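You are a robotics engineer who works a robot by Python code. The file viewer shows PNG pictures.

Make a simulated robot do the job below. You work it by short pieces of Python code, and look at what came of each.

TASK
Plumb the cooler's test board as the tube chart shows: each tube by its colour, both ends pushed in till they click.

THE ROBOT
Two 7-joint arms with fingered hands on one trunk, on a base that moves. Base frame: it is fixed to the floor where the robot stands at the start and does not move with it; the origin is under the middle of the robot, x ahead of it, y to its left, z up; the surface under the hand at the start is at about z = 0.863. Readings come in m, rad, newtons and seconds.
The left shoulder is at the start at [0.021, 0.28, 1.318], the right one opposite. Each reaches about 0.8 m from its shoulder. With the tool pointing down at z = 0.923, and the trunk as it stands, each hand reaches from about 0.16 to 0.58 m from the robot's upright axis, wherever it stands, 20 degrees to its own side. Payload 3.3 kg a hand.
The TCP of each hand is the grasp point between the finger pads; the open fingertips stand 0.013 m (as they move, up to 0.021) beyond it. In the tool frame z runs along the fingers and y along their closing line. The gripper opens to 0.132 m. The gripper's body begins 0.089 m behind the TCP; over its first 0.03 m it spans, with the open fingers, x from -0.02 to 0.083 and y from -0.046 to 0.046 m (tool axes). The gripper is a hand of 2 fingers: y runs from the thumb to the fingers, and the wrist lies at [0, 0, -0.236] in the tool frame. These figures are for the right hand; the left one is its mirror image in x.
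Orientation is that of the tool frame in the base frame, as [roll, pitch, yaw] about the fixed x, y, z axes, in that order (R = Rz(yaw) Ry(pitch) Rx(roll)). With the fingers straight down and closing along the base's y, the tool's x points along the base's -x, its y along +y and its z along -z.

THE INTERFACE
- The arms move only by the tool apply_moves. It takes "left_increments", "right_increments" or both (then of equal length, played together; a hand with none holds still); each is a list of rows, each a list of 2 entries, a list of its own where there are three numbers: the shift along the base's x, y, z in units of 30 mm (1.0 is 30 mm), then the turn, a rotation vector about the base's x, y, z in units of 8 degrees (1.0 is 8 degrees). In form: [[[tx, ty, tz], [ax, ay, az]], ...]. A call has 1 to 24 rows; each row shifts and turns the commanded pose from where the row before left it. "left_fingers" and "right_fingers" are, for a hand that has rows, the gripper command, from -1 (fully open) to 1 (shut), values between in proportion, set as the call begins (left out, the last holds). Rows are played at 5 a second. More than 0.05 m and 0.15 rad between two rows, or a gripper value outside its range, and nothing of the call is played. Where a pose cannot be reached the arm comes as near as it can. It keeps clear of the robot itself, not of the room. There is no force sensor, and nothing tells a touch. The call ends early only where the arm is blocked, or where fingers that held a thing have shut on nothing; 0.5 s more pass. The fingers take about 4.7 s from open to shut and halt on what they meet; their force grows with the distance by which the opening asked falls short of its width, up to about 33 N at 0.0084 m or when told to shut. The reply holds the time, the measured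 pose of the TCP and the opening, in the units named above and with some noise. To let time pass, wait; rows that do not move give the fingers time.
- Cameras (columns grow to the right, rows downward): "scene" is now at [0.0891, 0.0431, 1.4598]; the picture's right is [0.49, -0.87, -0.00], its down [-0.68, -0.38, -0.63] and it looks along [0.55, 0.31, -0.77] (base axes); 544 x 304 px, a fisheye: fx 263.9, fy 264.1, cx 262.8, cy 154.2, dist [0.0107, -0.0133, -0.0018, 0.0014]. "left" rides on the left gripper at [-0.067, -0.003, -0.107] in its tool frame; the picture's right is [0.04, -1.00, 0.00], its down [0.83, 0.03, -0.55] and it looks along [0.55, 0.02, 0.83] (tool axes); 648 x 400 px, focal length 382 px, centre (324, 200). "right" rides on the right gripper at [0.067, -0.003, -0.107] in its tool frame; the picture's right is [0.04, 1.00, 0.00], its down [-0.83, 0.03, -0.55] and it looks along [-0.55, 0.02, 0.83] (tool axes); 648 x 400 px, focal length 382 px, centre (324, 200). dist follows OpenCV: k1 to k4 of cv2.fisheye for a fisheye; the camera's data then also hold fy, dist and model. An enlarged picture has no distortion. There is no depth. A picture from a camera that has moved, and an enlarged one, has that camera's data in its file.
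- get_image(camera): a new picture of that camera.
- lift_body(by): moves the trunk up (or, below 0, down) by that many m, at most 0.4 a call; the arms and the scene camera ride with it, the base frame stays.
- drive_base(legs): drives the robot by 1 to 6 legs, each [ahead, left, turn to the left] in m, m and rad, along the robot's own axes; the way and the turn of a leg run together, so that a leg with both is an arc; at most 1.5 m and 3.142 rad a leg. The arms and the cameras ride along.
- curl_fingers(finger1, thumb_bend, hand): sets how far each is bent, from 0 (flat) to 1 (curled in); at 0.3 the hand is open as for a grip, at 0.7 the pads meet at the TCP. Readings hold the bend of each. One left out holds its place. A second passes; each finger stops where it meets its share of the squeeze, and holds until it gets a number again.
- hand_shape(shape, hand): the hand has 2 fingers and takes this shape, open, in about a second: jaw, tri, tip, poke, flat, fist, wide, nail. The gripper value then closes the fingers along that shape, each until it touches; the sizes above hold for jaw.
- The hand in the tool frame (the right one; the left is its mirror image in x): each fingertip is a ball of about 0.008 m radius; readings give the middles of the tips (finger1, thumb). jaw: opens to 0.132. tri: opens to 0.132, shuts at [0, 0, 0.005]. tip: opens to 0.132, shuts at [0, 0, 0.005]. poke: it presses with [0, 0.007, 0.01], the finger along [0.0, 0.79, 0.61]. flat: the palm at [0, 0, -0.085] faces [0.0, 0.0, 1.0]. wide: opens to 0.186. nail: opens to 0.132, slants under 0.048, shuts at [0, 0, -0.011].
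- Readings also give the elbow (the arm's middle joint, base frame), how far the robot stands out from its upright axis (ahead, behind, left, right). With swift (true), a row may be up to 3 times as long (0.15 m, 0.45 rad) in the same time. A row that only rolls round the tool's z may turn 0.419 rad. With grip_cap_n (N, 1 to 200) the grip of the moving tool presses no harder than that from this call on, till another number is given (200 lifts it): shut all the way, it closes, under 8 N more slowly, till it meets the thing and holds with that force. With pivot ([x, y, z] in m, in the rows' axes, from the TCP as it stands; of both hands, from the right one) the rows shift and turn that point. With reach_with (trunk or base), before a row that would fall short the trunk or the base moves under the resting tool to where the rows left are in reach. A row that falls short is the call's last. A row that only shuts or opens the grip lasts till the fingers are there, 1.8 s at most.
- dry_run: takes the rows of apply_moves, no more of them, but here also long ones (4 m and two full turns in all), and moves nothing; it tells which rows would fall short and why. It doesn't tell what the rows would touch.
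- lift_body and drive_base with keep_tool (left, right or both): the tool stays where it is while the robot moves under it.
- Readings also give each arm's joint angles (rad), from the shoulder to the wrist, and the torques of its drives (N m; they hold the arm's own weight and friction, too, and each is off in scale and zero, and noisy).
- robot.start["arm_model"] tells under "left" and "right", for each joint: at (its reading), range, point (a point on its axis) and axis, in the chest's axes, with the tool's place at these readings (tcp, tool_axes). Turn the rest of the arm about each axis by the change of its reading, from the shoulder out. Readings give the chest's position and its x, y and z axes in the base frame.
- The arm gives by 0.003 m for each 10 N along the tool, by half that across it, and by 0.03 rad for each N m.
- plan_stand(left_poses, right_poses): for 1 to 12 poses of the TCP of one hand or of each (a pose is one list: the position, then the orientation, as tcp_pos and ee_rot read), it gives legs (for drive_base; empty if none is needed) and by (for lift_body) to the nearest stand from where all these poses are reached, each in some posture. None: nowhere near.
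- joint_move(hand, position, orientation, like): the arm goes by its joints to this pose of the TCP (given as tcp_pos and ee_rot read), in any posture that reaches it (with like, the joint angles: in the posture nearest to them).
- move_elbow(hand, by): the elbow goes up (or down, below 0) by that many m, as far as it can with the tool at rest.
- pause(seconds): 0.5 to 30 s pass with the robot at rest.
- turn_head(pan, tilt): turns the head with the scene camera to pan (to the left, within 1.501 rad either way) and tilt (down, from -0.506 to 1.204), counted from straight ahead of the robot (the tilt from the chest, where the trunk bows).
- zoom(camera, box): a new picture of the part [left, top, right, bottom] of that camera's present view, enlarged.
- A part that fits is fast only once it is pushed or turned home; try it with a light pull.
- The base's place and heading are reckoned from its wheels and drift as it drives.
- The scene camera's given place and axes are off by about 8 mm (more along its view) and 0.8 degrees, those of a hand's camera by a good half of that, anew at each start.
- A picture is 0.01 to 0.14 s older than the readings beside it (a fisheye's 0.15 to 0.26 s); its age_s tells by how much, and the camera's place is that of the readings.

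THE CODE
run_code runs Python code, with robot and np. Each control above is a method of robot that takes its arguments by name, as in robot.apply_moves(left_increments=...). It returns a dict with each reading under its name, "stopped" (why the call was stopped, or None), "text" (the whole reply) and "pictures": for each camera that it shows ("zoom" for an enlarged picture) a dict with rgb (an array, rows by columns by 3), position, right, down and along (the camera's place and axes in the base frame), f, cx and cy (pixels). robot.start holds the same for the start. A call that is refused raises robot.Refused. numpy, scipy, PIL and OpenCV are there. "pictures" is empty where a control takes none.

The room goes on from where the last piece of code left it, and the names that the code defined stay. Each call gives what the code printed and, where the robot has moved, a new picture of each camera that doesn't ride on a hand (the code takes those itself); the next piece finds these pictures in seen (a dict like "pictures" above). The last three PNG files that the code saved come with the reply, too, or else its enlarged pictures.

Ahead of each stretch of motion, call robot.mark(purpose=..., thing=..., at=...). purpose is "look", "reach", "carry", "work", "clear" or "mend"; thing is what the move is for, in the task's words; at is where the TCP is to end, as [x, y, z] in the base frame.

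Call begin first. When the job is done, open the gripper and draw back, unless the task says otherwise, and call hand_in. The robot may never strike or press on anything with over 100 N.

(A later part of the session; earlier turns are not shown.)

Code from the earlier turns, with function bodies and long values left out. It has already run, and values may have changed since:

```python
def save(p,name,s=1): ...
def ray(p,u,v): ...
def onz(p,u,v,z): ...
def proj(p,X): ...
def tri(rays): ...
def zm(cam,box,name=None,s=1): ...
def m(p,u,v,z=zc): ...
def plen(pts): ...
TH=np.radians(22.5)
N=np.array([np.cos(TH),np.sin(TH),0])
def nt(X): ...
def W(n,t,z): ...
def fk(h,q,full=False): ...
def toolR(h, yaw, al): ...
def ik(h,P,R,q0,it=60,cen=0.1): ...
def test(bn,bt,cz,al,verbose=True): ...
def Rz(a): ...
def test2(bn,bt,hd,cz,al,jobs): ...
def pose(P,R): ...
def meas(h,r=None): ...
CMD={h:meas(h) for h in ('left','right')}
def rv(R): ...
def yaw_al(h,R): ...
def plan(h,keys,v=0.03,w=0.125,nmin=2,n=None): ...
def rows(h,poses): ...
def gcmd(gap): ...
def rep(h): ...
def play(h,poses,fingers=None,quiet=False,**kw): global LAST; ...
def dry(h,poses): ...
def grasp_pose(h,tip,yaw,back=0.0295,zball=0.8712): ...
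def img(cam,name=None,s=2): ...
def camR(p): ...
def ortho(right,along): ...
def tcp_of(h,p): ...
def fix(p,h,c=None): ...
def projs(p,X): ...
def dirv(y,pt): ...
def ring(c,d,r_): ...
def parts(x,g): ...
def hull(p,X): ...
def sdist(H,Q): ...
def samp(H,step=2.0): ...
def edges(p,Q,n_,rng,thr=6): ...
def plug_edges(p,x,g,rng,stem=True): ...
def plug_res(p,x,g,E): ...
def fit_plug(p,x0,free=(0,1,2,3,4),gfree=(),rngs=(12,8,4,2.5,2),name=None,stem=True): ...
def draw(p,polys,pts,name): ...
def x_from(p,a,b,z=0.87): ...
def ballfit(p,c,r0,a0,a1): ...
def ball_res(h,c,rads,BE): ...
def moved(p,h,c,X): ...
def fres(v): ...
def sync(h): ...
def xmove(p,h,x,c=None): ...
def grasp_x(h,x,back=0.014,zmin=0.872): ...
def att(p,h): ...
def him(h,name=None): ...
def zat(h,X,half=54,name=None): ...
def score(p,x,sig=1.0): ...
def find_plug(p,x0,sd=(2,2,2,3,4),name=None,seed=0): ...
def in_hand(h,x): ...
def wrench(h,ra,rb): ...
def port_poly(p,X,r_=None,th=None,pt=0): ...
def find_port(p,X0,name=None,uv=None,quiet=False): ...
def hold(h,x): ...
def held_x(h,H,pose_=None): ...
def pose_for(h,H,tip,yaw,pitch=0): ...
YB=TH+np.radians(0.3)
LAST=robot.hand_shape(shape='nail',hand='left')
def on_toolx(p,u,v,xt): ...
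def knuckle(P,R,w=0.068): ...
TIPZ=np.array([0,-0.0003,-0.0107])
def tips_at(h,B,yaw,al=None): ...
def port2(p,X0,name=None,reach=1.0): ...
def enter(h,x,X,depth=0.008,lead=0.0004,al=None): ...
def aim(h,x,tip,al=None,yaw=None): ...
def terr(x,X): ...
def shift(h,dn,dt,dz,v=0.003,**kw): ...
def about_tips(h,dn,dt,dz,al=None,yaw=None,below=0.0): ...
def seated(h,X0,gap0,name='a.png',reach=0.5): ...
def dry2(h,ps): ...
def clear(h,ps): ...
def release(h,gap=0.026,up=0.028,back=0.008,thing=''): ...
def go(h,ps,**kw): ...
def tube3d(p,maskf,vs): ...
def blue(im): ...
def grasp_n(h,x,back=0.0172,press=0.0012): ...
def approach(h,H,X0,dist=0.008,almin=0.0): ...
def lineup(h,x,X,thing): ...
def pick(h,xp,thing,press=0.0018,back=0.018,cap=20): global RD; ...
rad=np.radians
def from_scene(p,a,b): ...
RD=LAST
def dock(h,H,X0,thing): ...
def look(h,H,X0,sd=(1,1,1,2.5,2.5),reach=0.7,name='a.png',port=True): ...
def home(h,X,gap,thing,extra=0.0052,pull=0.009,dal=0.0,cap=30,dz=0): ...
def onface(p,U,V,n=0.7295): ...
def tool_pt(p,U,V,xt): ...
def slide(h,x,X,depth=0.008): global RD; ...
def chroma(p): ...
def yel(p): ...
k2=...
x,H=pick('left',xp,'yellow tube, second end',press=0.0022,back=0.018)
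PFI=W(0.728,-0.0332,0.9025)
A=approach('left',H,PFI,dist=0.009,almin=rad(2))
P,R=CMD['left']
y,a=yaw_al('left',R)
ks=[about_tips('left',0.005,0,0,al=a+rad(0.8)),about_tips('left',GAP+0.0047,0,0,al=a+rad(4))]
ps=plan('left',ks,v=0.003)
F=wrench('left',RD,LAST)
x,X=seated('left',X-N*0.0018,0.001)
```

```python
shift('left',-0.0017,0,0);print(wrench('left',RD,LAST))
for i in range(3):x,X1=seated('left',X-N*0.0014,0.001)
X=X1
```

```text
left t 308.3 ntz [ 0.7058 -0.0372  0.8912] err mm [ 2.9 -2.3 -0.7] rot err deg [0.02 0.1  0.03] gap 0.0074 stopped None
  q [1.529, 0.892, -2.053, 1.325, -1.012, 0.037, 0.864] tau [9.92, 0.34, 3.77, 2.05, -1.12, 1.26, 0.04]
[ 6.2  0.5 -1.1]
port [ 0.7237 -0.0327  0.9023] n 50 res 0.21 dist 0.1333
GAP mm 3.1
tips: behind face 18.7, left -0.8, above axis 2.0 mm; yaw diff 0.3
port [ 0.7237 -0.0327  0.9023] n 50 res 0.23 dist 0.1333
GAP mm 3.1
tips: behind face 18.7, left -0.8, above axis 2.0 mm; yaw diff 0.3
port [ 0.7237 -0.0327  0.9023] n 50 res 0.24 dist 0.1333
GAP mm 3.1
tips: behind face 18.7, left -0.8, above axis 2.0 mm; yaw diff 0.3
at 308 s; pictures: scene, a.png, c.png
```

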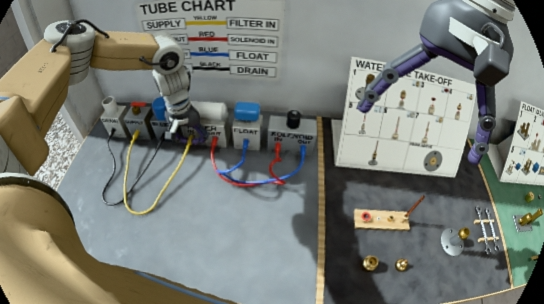

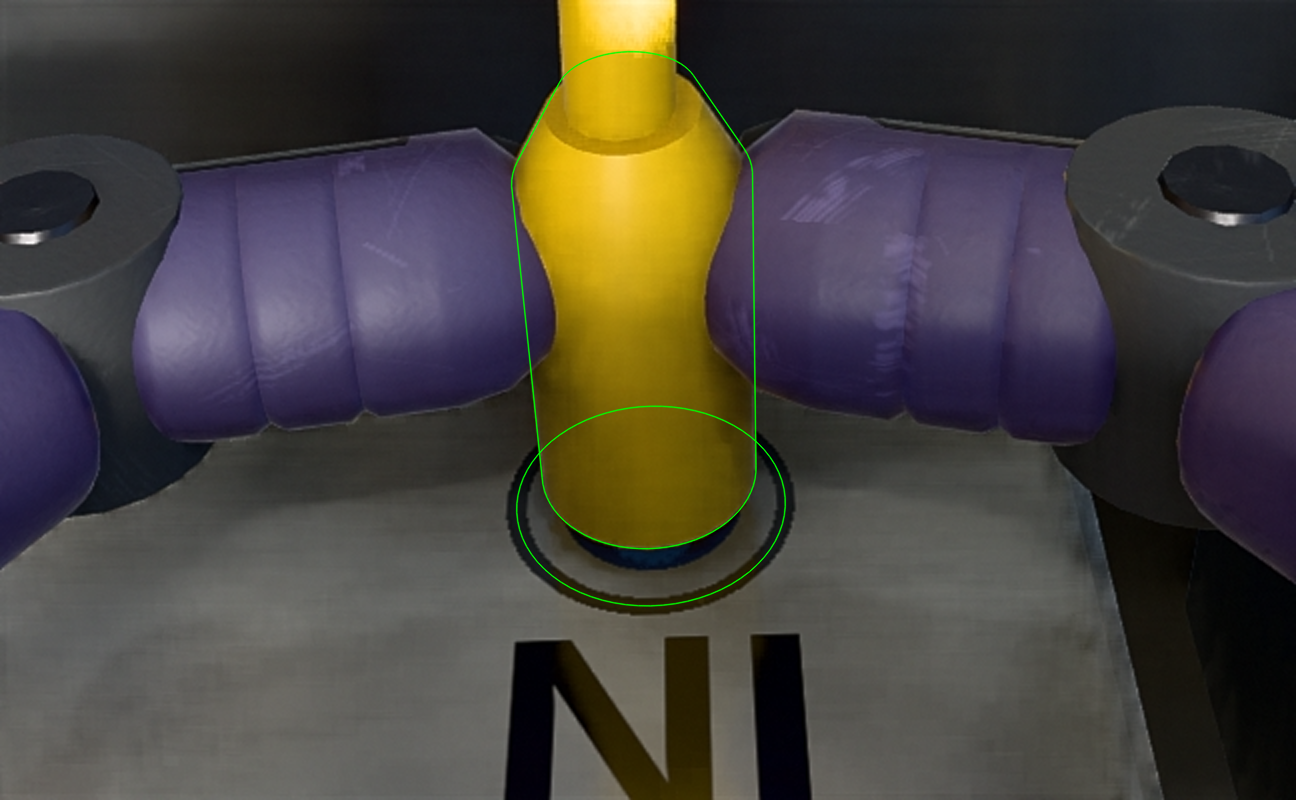

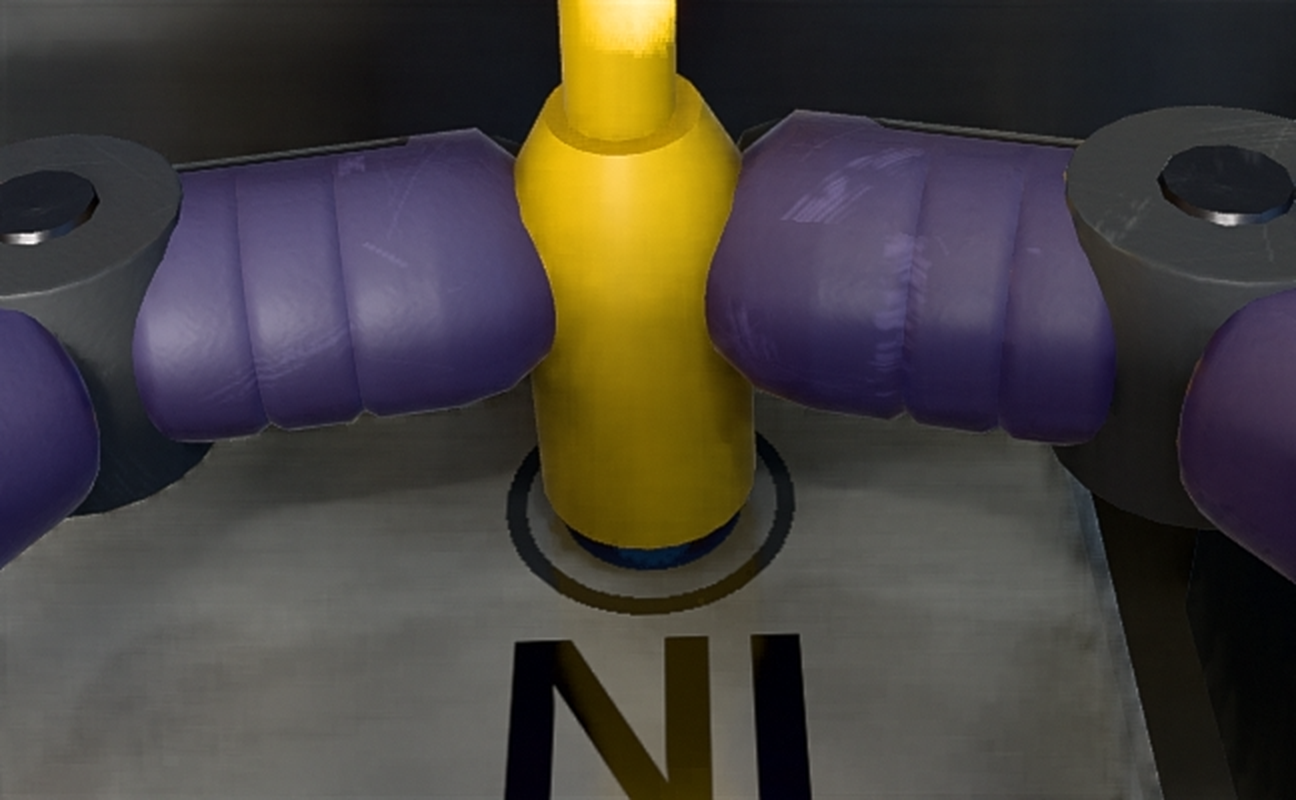

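```python
import io,contextlib
def step(dn,dz=0,dt=0,name='a.png'):
    global X
    with contextlib.redirect_stdout(io.StringIO()):
        shift('left',dn,dt,dz,v=0.004);F=wrench('left',RD,LAST);x,X=seated('left',X+N*dn*0.6,0.001,name=name,reach=0.6)
    P,R=CMD['left'];B=P+R@TIPZ
    print('cmd n %.1f  F'%(P@N*1e3),F,'port',(nt(X)*1e3).round(1),'GAP %.1f'%(GAP*1e3),'tips behind %.1f'%((x[:3]-B)@N*1e3),LAST['stopped']);return F
robot.mark(purpose='mend',thing='push yellow tube end in FILTER IN home',at=(CMD['left'][0]+N*0.007).tolist())
for dn in (0.0065,0.002,0.002,0.002,0.003,0.003):
    F=step(dn)
    if LAST['stopped'] or F[0]<-22:break
```

```text
cmd n 709.4  F [-6.9  0.5  0.4] port [730.1 -33.  902.5] GAP 3.8 tips behind 17.6 None
cmd n 711.4  F [-7.2  0.7 -1.1] port [731.4 -32.9 902.7] GAP 3.4 tips behind 17.3 None
cmd n 713.4  F [-7.3  0.5 -1.5] port [731.2 -33.  902.9] GAP 1.3 tips behind 17.2 None
cmd n 715.4  F [-9.1  0.1 -1.7] port [732.2 -33.  902.9] GAP 0.5 tips behind 17.1 None
cmd n 718.4  F [-17.1  -1.1  -0.1] port [734.7 -33.1 902.6] GAP 0.1 tips behind 16.9 None
cmd n 721.4  F [-21.5   0.4   2.5] port [736.6 -33.2 902.3] GAP 0.1 tips behind 15.9 None
at 312 s; pictures: scene, a.png, c.png
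```

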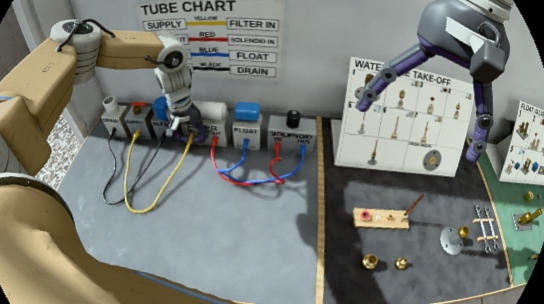

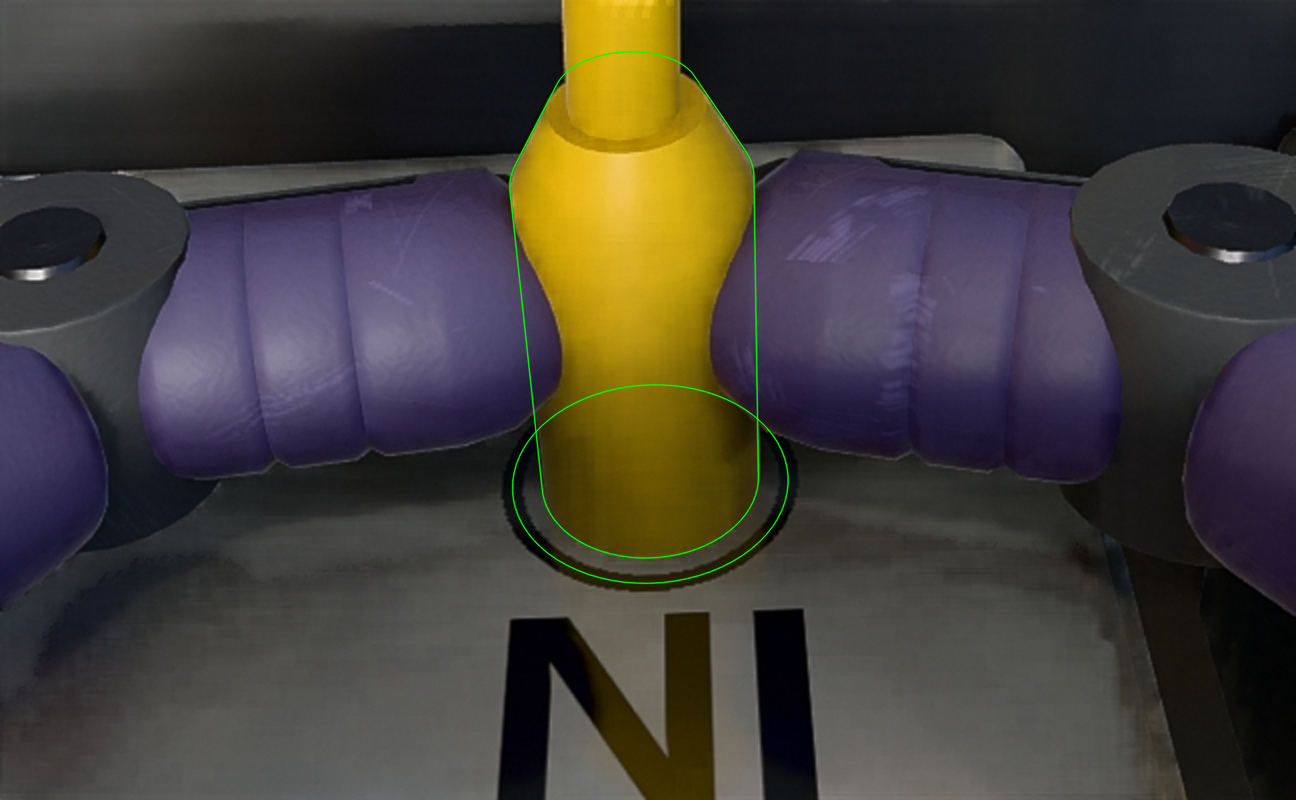

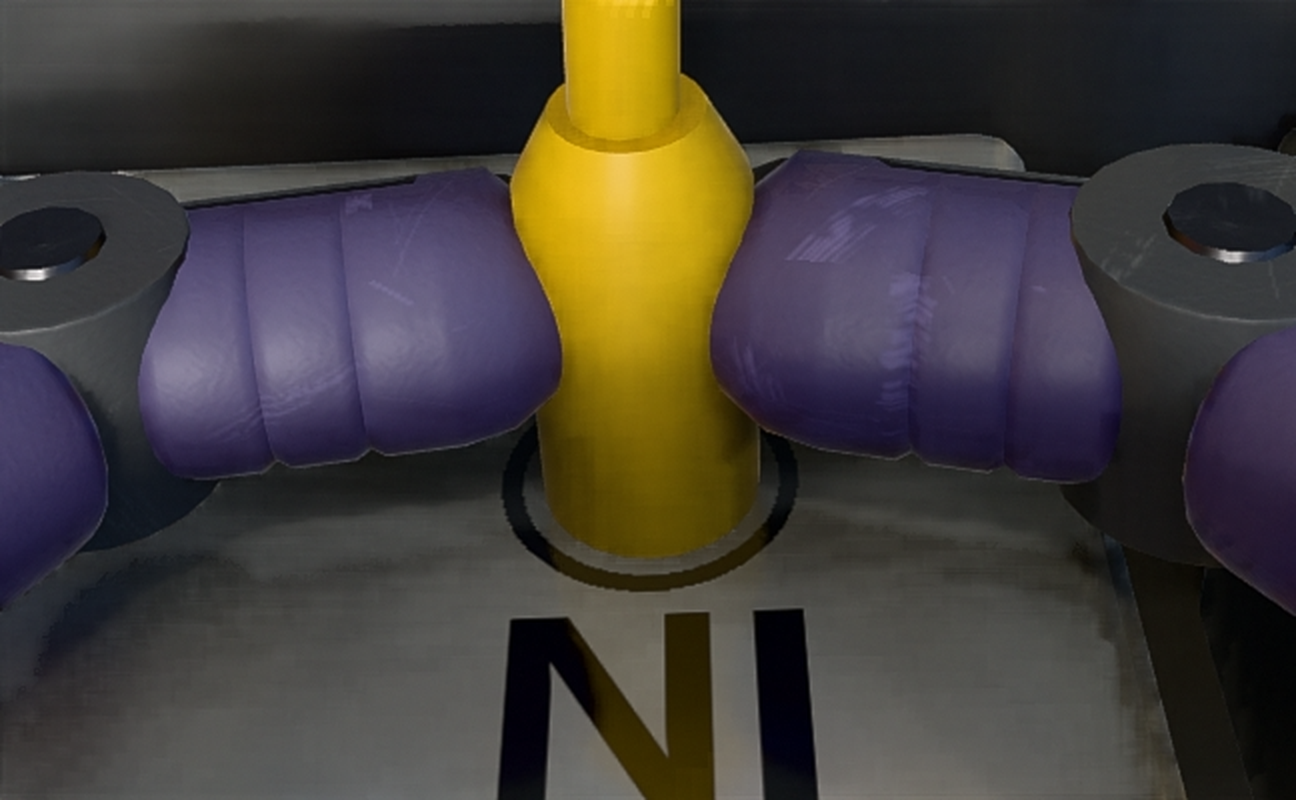

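```python
robot.mark(purpose='work',thing='light pull on yellow tube end in FILTER IN',at=(CMD['left'][0]-N*0.017).tolist())
for dn in (-0.0142,-0.0015,-0.0015):
    F=step(dn)
    if LAST['stopped'] or F[0]>10 or GAP>0.0011:break
```

```text
cmd n 707.2  F [ 6.5  1.  -2.7] port [723.8 -32.8 902.1] GAP 0.2 tips behind 17.2 None
cmd n 705.7  F [ 6.6  1.3 -2.5] port [724.8 -32.6 901.7] GAP 2.3 tips behind 17.5 None
at 315 s; pictures: scene, a.png, c.png
```

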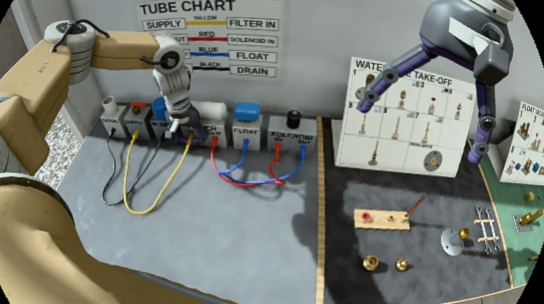

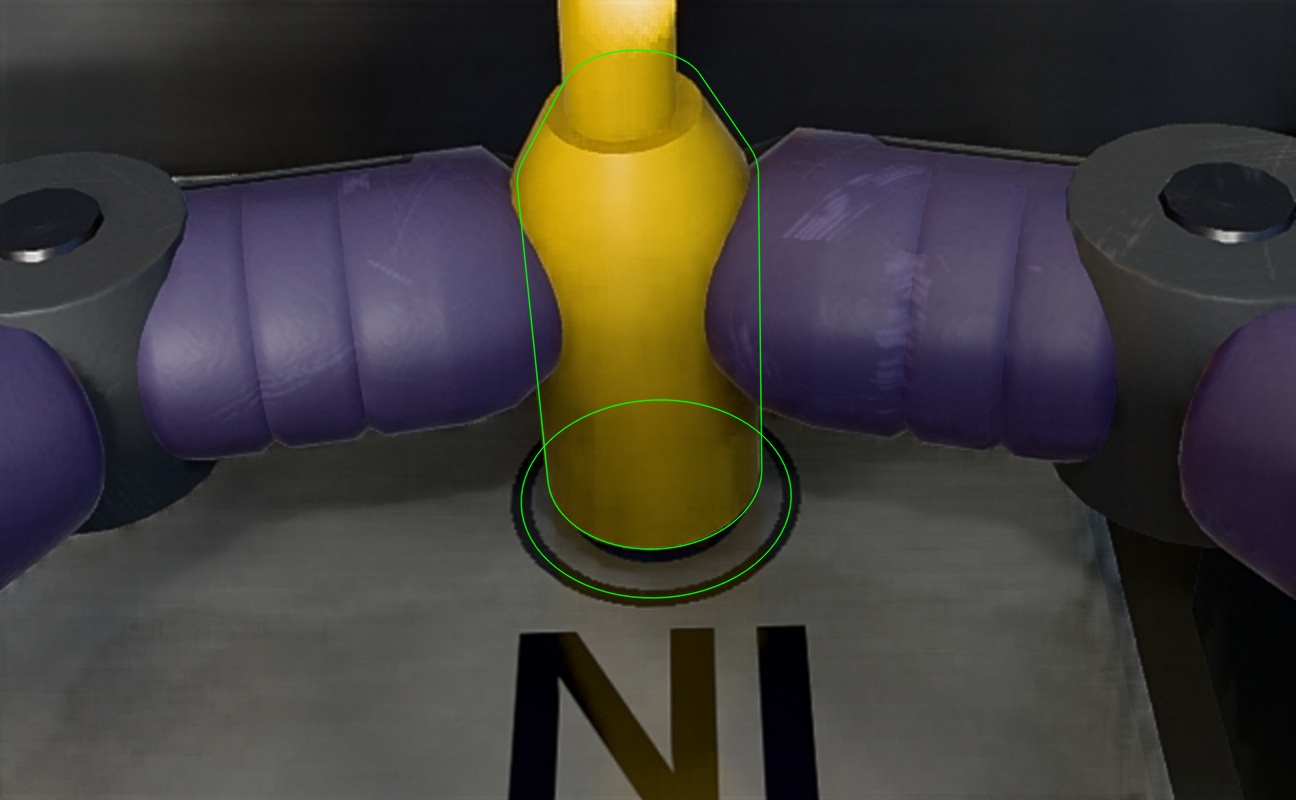

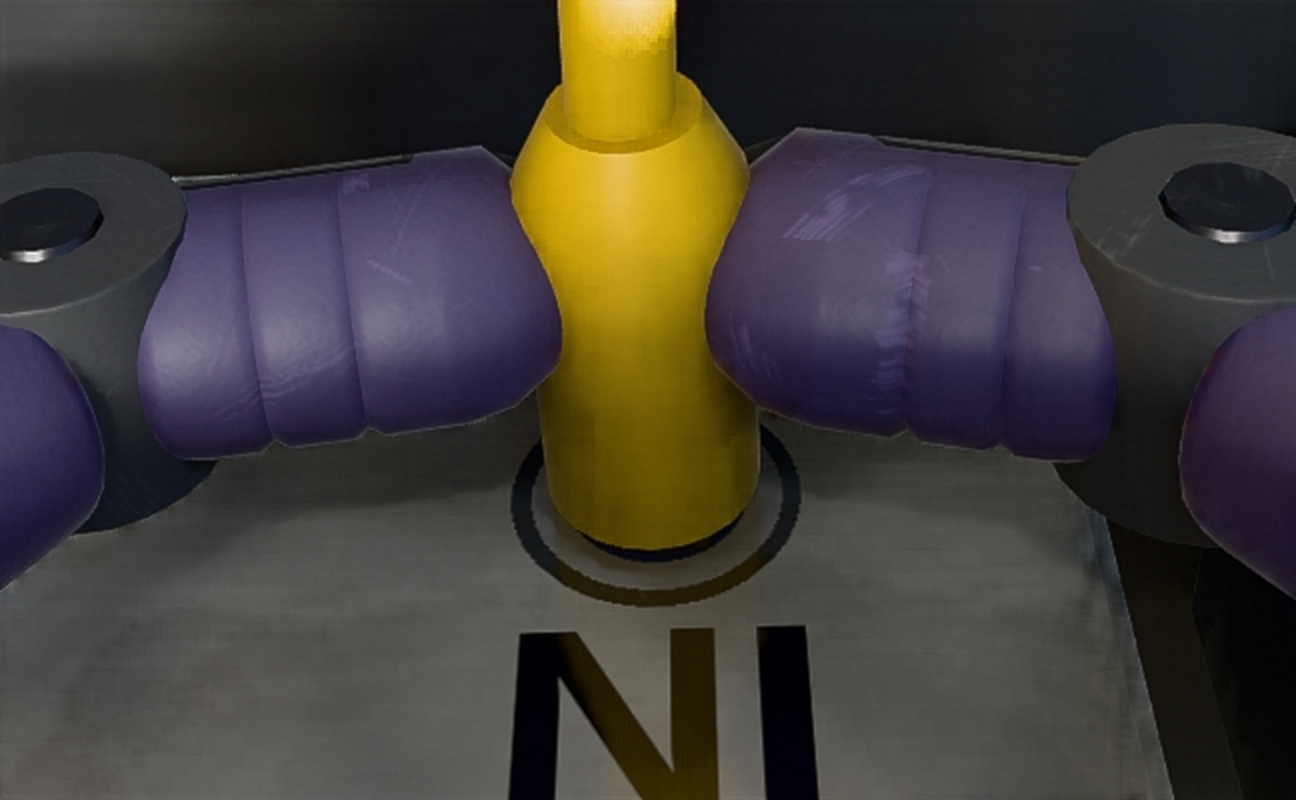

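```python
x,X=seated('left',X,0.001)
robot.mark(purpose='mend',thing='draw yellow tube end clear of FILTER IN',at=(CMD['left'][0]-N*0.011).tolist())
for dn in (-0.002,-0.002):
    F=step(dn)
H=hold('left',np.r_[X-dirv(YB,0)*GAP,YB,0.02])
rest=0.015-GAP+0.003-(0.7271-X@N)
print('rest',rest)
P,R=CMD['left'];k=about_tips('left',-rest,0,0,al=rad(3));play('left',plan('left',[k],v=0.004),grip_cap_n=22,fingers=1);print(wrench('left',RD,LAST))
x,X=look('left',H,W(0.7271,-0.0326,0.9023),reach=0.4);draw(*DRW)
```

```text
port [ 0.7248 -0.0326  0.9017] n 51 res 0.2 dist 0.1325
GAP mm 2.3
tips: behind face 17.8, left -0.6, above axis 2.6 mm; yaw diff 0.3
cmd n 703.7  F [2.2 1.7 0.2] port [726.2 -32.6 902.1] GAP 6.3 tips behind 16.9 None
cmd n 701.7  F [ 2.1  1.  -1.5] port [726.7 -32.5 902.2] GAP 8.9 tips behind 16.8 None
rest 0.008710508653963719
left t 317.4 ntz [ 0.6922 -0.0385  0.8925] err mm [-0.7 -3.6  0.6] rot err deg [-0.03 -0.27  0.09] gap 0.007 stopped None
  q [1.524, 0.916, -2.033, 1.381, -1.031, 0.014, 0.885] tau [11.92, 0.62, 5.04, 0.01, 0.0, 0.11, 0.07]
[ 0. -0. -1.]
plug F [ 0.7095 -0.0329  0.9016] yaw 0.46 pitch 1.5 (0.24, 0.94) 0.67
tips: behind face 17.5, left -0.3, above axis 3.0 mm; yaw diff 0.5
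port [ 0.7276 -0.0319  0.902 ] n 63 res 0.22 dist 0.1435
tip - port mm [-3.03 -0.87  0.02] cpu 0.25
at 317 s; pictures: scene, c.png, a.png
```

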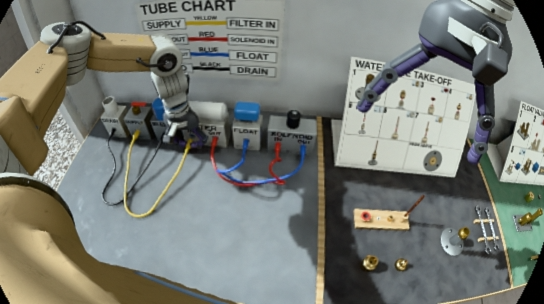

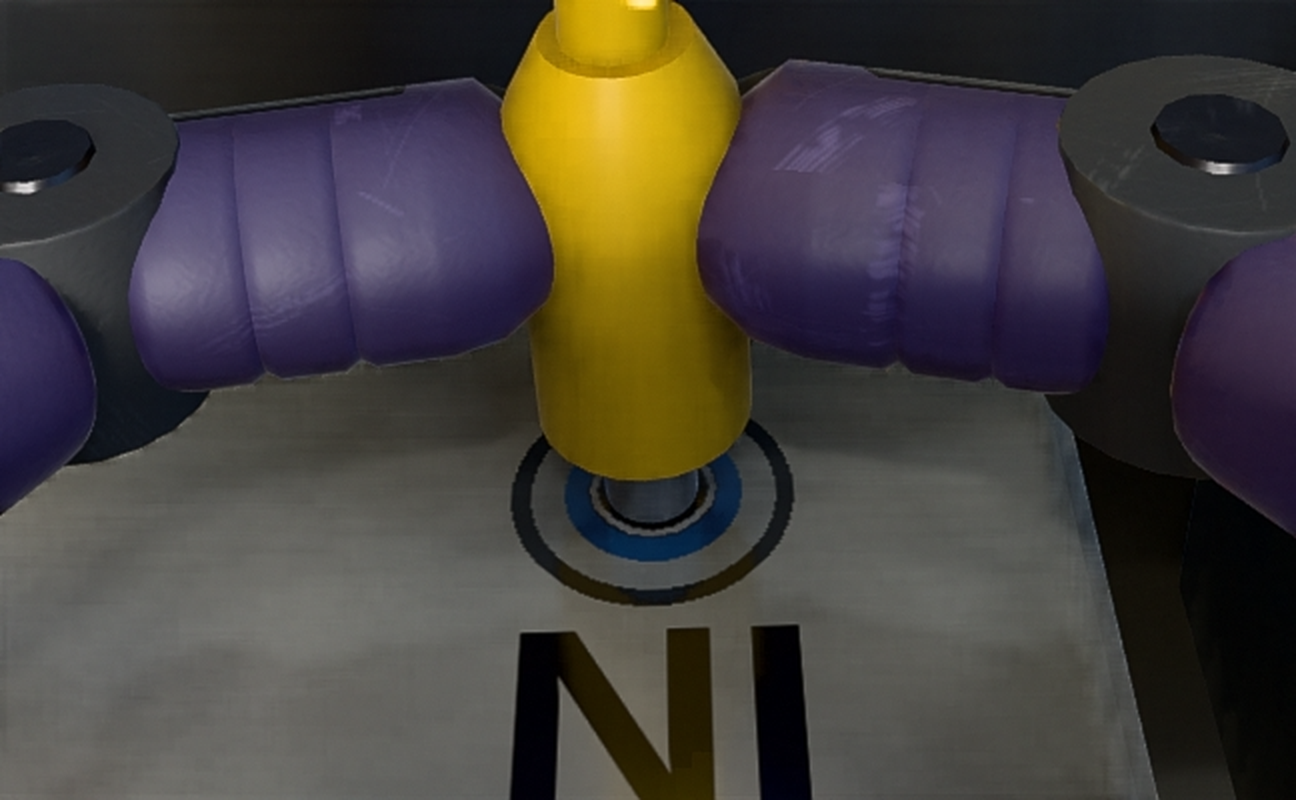

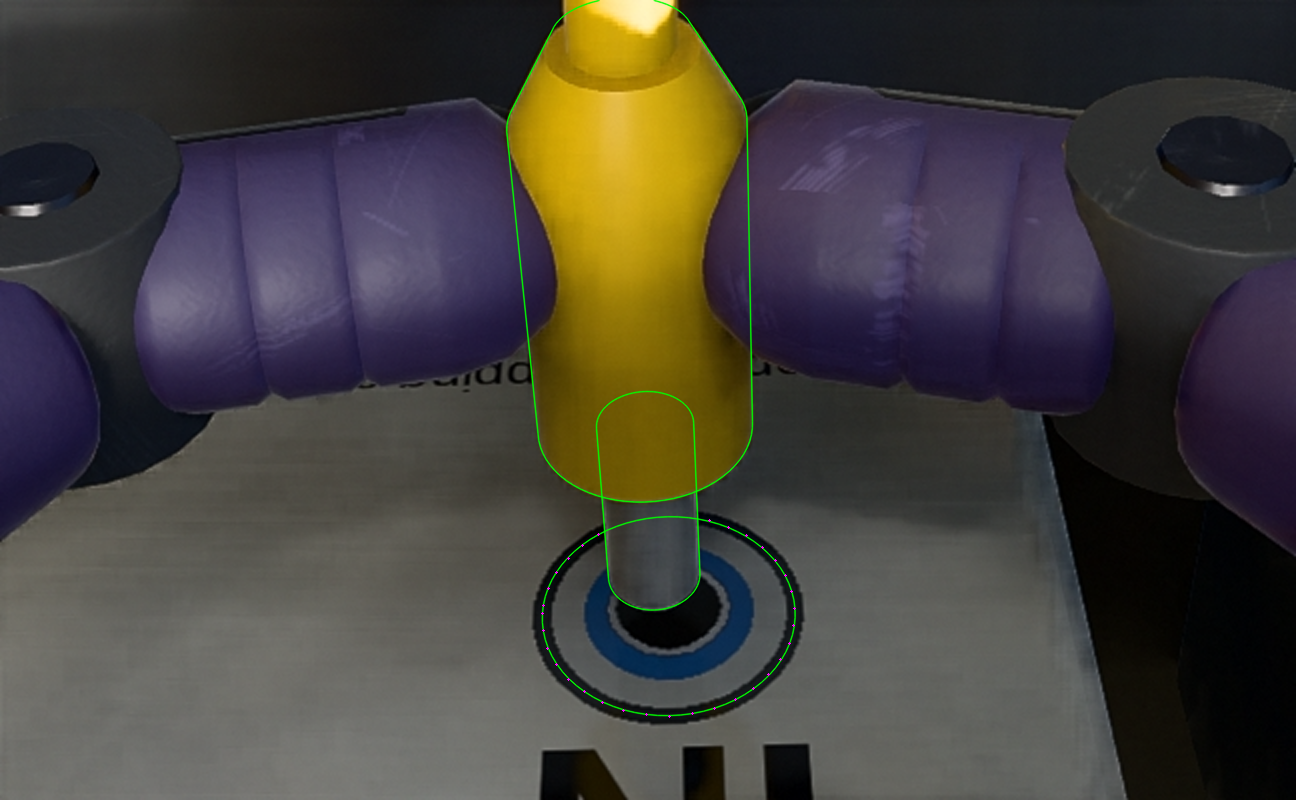

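```python
x,X=look('left',hold('left',x),X,reach=0.3)
e=terr(x,X)
if OK and np.hypot(e[1],e[2])<0.002:
    robot.mark(purpose='work',thing='push yellow tube end in FILTER IN home',at=(CMD['left'][0]+N*0.018).tolist())
    x,X=slide('left',x,X);F=wrench('left',RD,LAST)
    if F[0]>-5 and GAP<0.012:
        ks=[about_tips('left',GAP+0.0075,0,0,al=rad(4.5))]
        play('left',plan('left',ks,v=0.003),fingers=1,grip_cap_n=30);F=wrench('left',RD,LAST);print('PUSH',F)
        x,X=seated('left',X+N*0.006,0.001,name='b.png')
        if GAP<0.0005 and not LAST['stopped']:
            pull=(X@N-0.7238)+0.0013
            robot.mark(purpose='work',thing='light pull on yellow tube end in FILTER IN',at=(CMD['left'][0]-N*pull).tolist())
            for dn in (-pull,-0.0015):
                F=step(dn)
                if LAST['stopped'] or F[0]>10 or GAP>0.0011:break
```

```text
plug F [ 0.7096 -0.0329  0.9016] yaw 0.46 pitch 1.61 (0.24, 0.94) 0.67
tips: behind face 17.5, left -0.3, above axis 3.1 mm; yaw diff 0.5
port [ 0.7276 -0.0319  0.902 ] n 63 res 0.23 dist 0.1435
tip - port mm [-2.96 -0.88 -0.02] cpu 0.3
left t 318.8 ntz [ 0.7004 -0.0373  0.8928] err mm [-0.9 -3.2  0.3] rot err deg [ 0.03  0.02 -0.02] gap 0.007 stopped None
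  q [1.518, 0.895, -2.035, 1.323, -1.03, 0.042, 0.855] tau [12.66, -0.07, 5.14, -1.27, 0.46, -0.4, 0.07]
force [-2.9 -0.4  1.1]
port [ 0.7284 -0.0325  0.9025] n 54 res 0.25 dist 0.1379
GAP mm 11.1
tips: behind face 16.8, left 0.2, above axis 2.4 mm; yaw diff 0.3
left t 320.7 ntz [ 0.7123 -0.0366  0.8933] err mm [-7.9 -2.6  0.7] rot err deg [ 0.15  0.78 -0.24] gap 0.0069 stopped None
  q [1.508, 0.857, -2.039, 1.236, -1.019, 0.07, 0.815] tau [18.44, 0.85, 7.23, -6.35, 3.96, -3.49, -0.02]
PUSH [-20.7  -1.5   4.1]
port [ 0.7354 -0.0327  0.9027] n 49 res 0.26 dist 0.1296
GAP mm 0.3
tips: behind face 16.0, left -0.8, above axis 2.1 mm; yaw diff 0.3
cmd n 707.3  F [ 6.3  0.3 -2. ] port [723.9 -32.5 902.2] GAP 0.2 tips behind 17.2 None
cmd n 705.8  F [ 6.6  0.6 -2.1] port [723.9 -32.2 902. ] GAP 1.7 tips behind 17.3 None
at 323 s; pictures: scene, b.png, a.png, c.png
```

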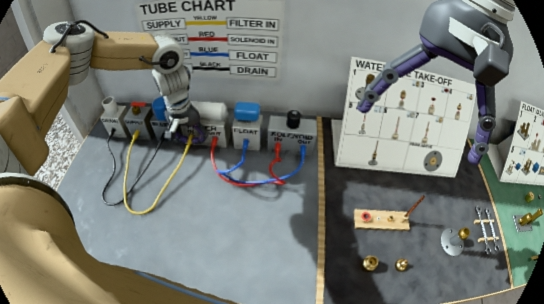

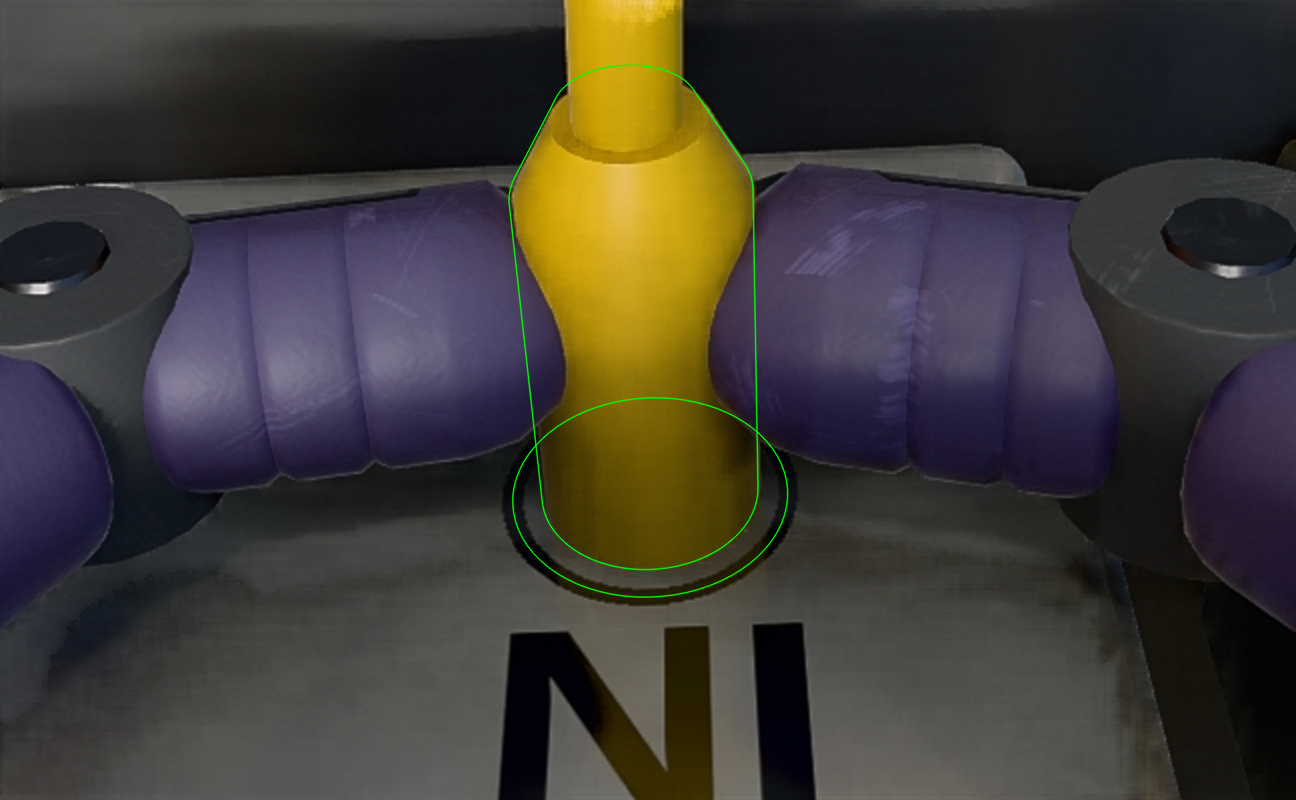

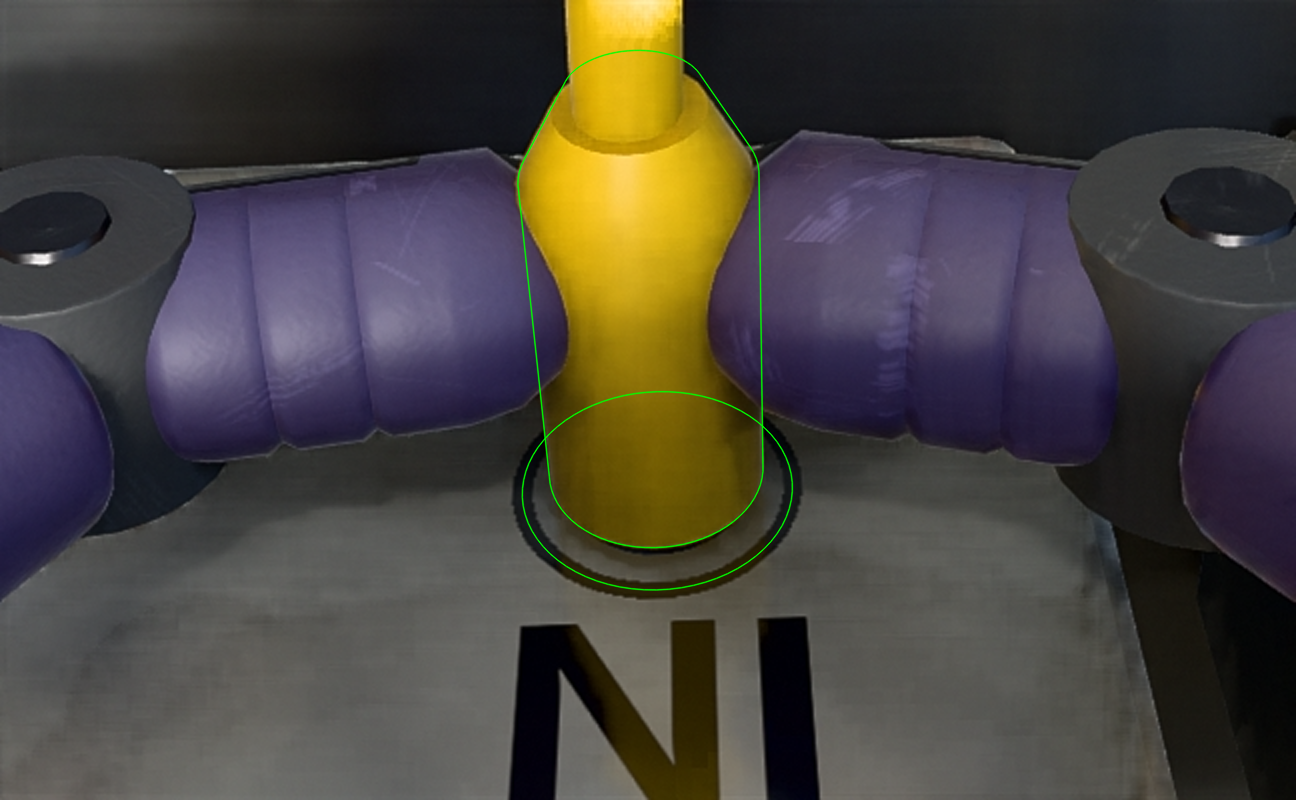

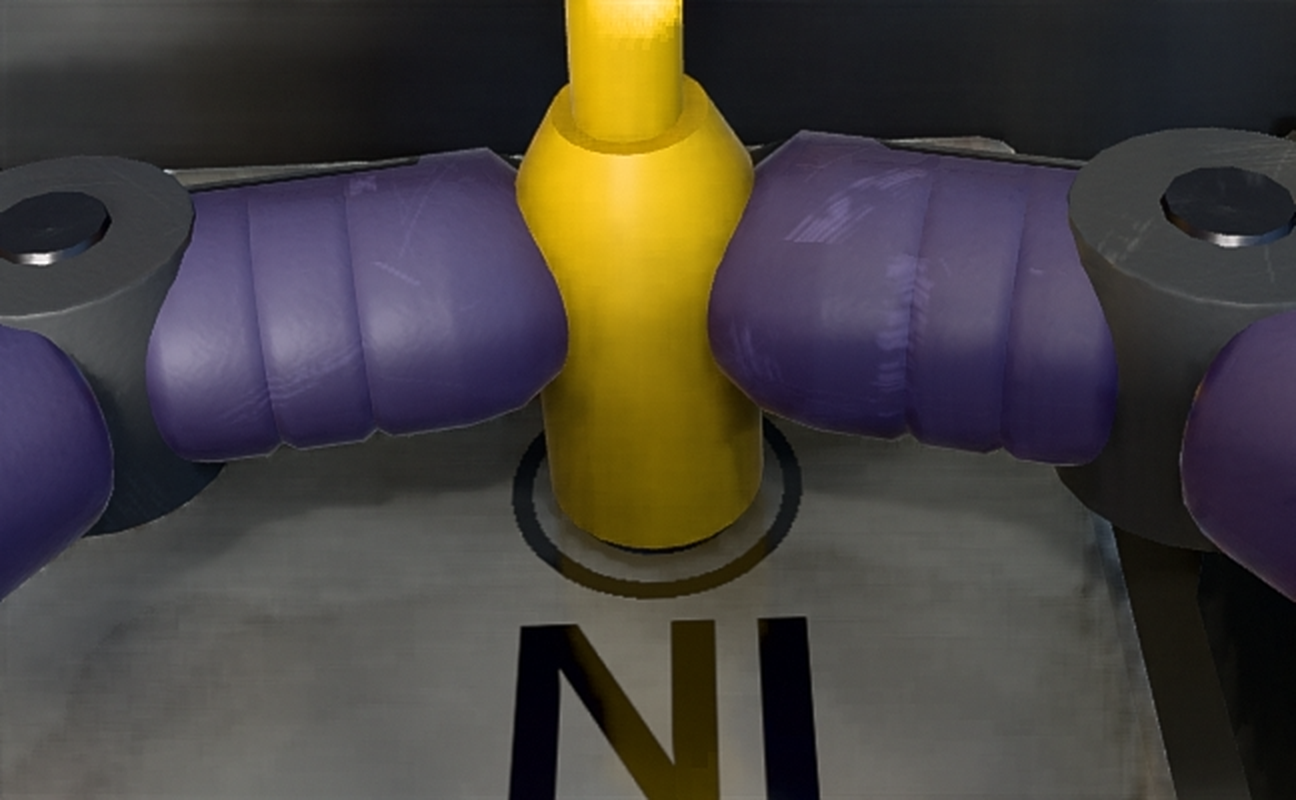

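```python
robot.mark(purpose='work',thing='push yellow tube end in FILTER IN home',at=(CMD['left'][0]+N*0.006).tolist())
F=step(0.0135,name='b.png')
if GAP<0.00045 and not LAST['stopped']:
    pull=(X@N-0.7255)+0.0009
    robot.mark(purpose='work',thing='light pull on yellow tube end in FILTER IN',at=(CMD['left'][0]-N*pull).tolist())
    F=step(-pull)
    if GAP<0.00045 and not LAST['stopped']:
        release('left',gap=0.027,up=0.036,back=0.008,thing='yellow tube end in FILTER IN')
        him('left','b.png')
        pFI=zat('left',W(0.720,-0.0325,0.9025),54,'a.png');pFO=zat('left',W(0.720,-0.1035,0.9025),54,'c.png')
```

```text
cmd n 719.3  F [-15.9  -1.1   2.7] port [734.7 -32.8 902.1] GAP 0.1 tips behind 16.2 None
cmd n 709.1  F [ 4.2  1.4 -1.6] port [725.5 -32.5 902.2] GAP 0.2 tips behind 17.0 None
left t 327.7 ntz [ 0.7   -0.036  0.93 ] err mm [-1.1 -2.   1.4] rot err deg [-0.09  0.15 -0.15] gap 0.0268 stopped None
  q [1.641, 0.944, -2.053, 1.44, -1.1, 0.028, 0.901] tau [11.38, -1.35, 5.15, -0.42, 0.02, 0.15, -0.04]
at 328 s; pictures: scene, b.png, a.png, c.png
```

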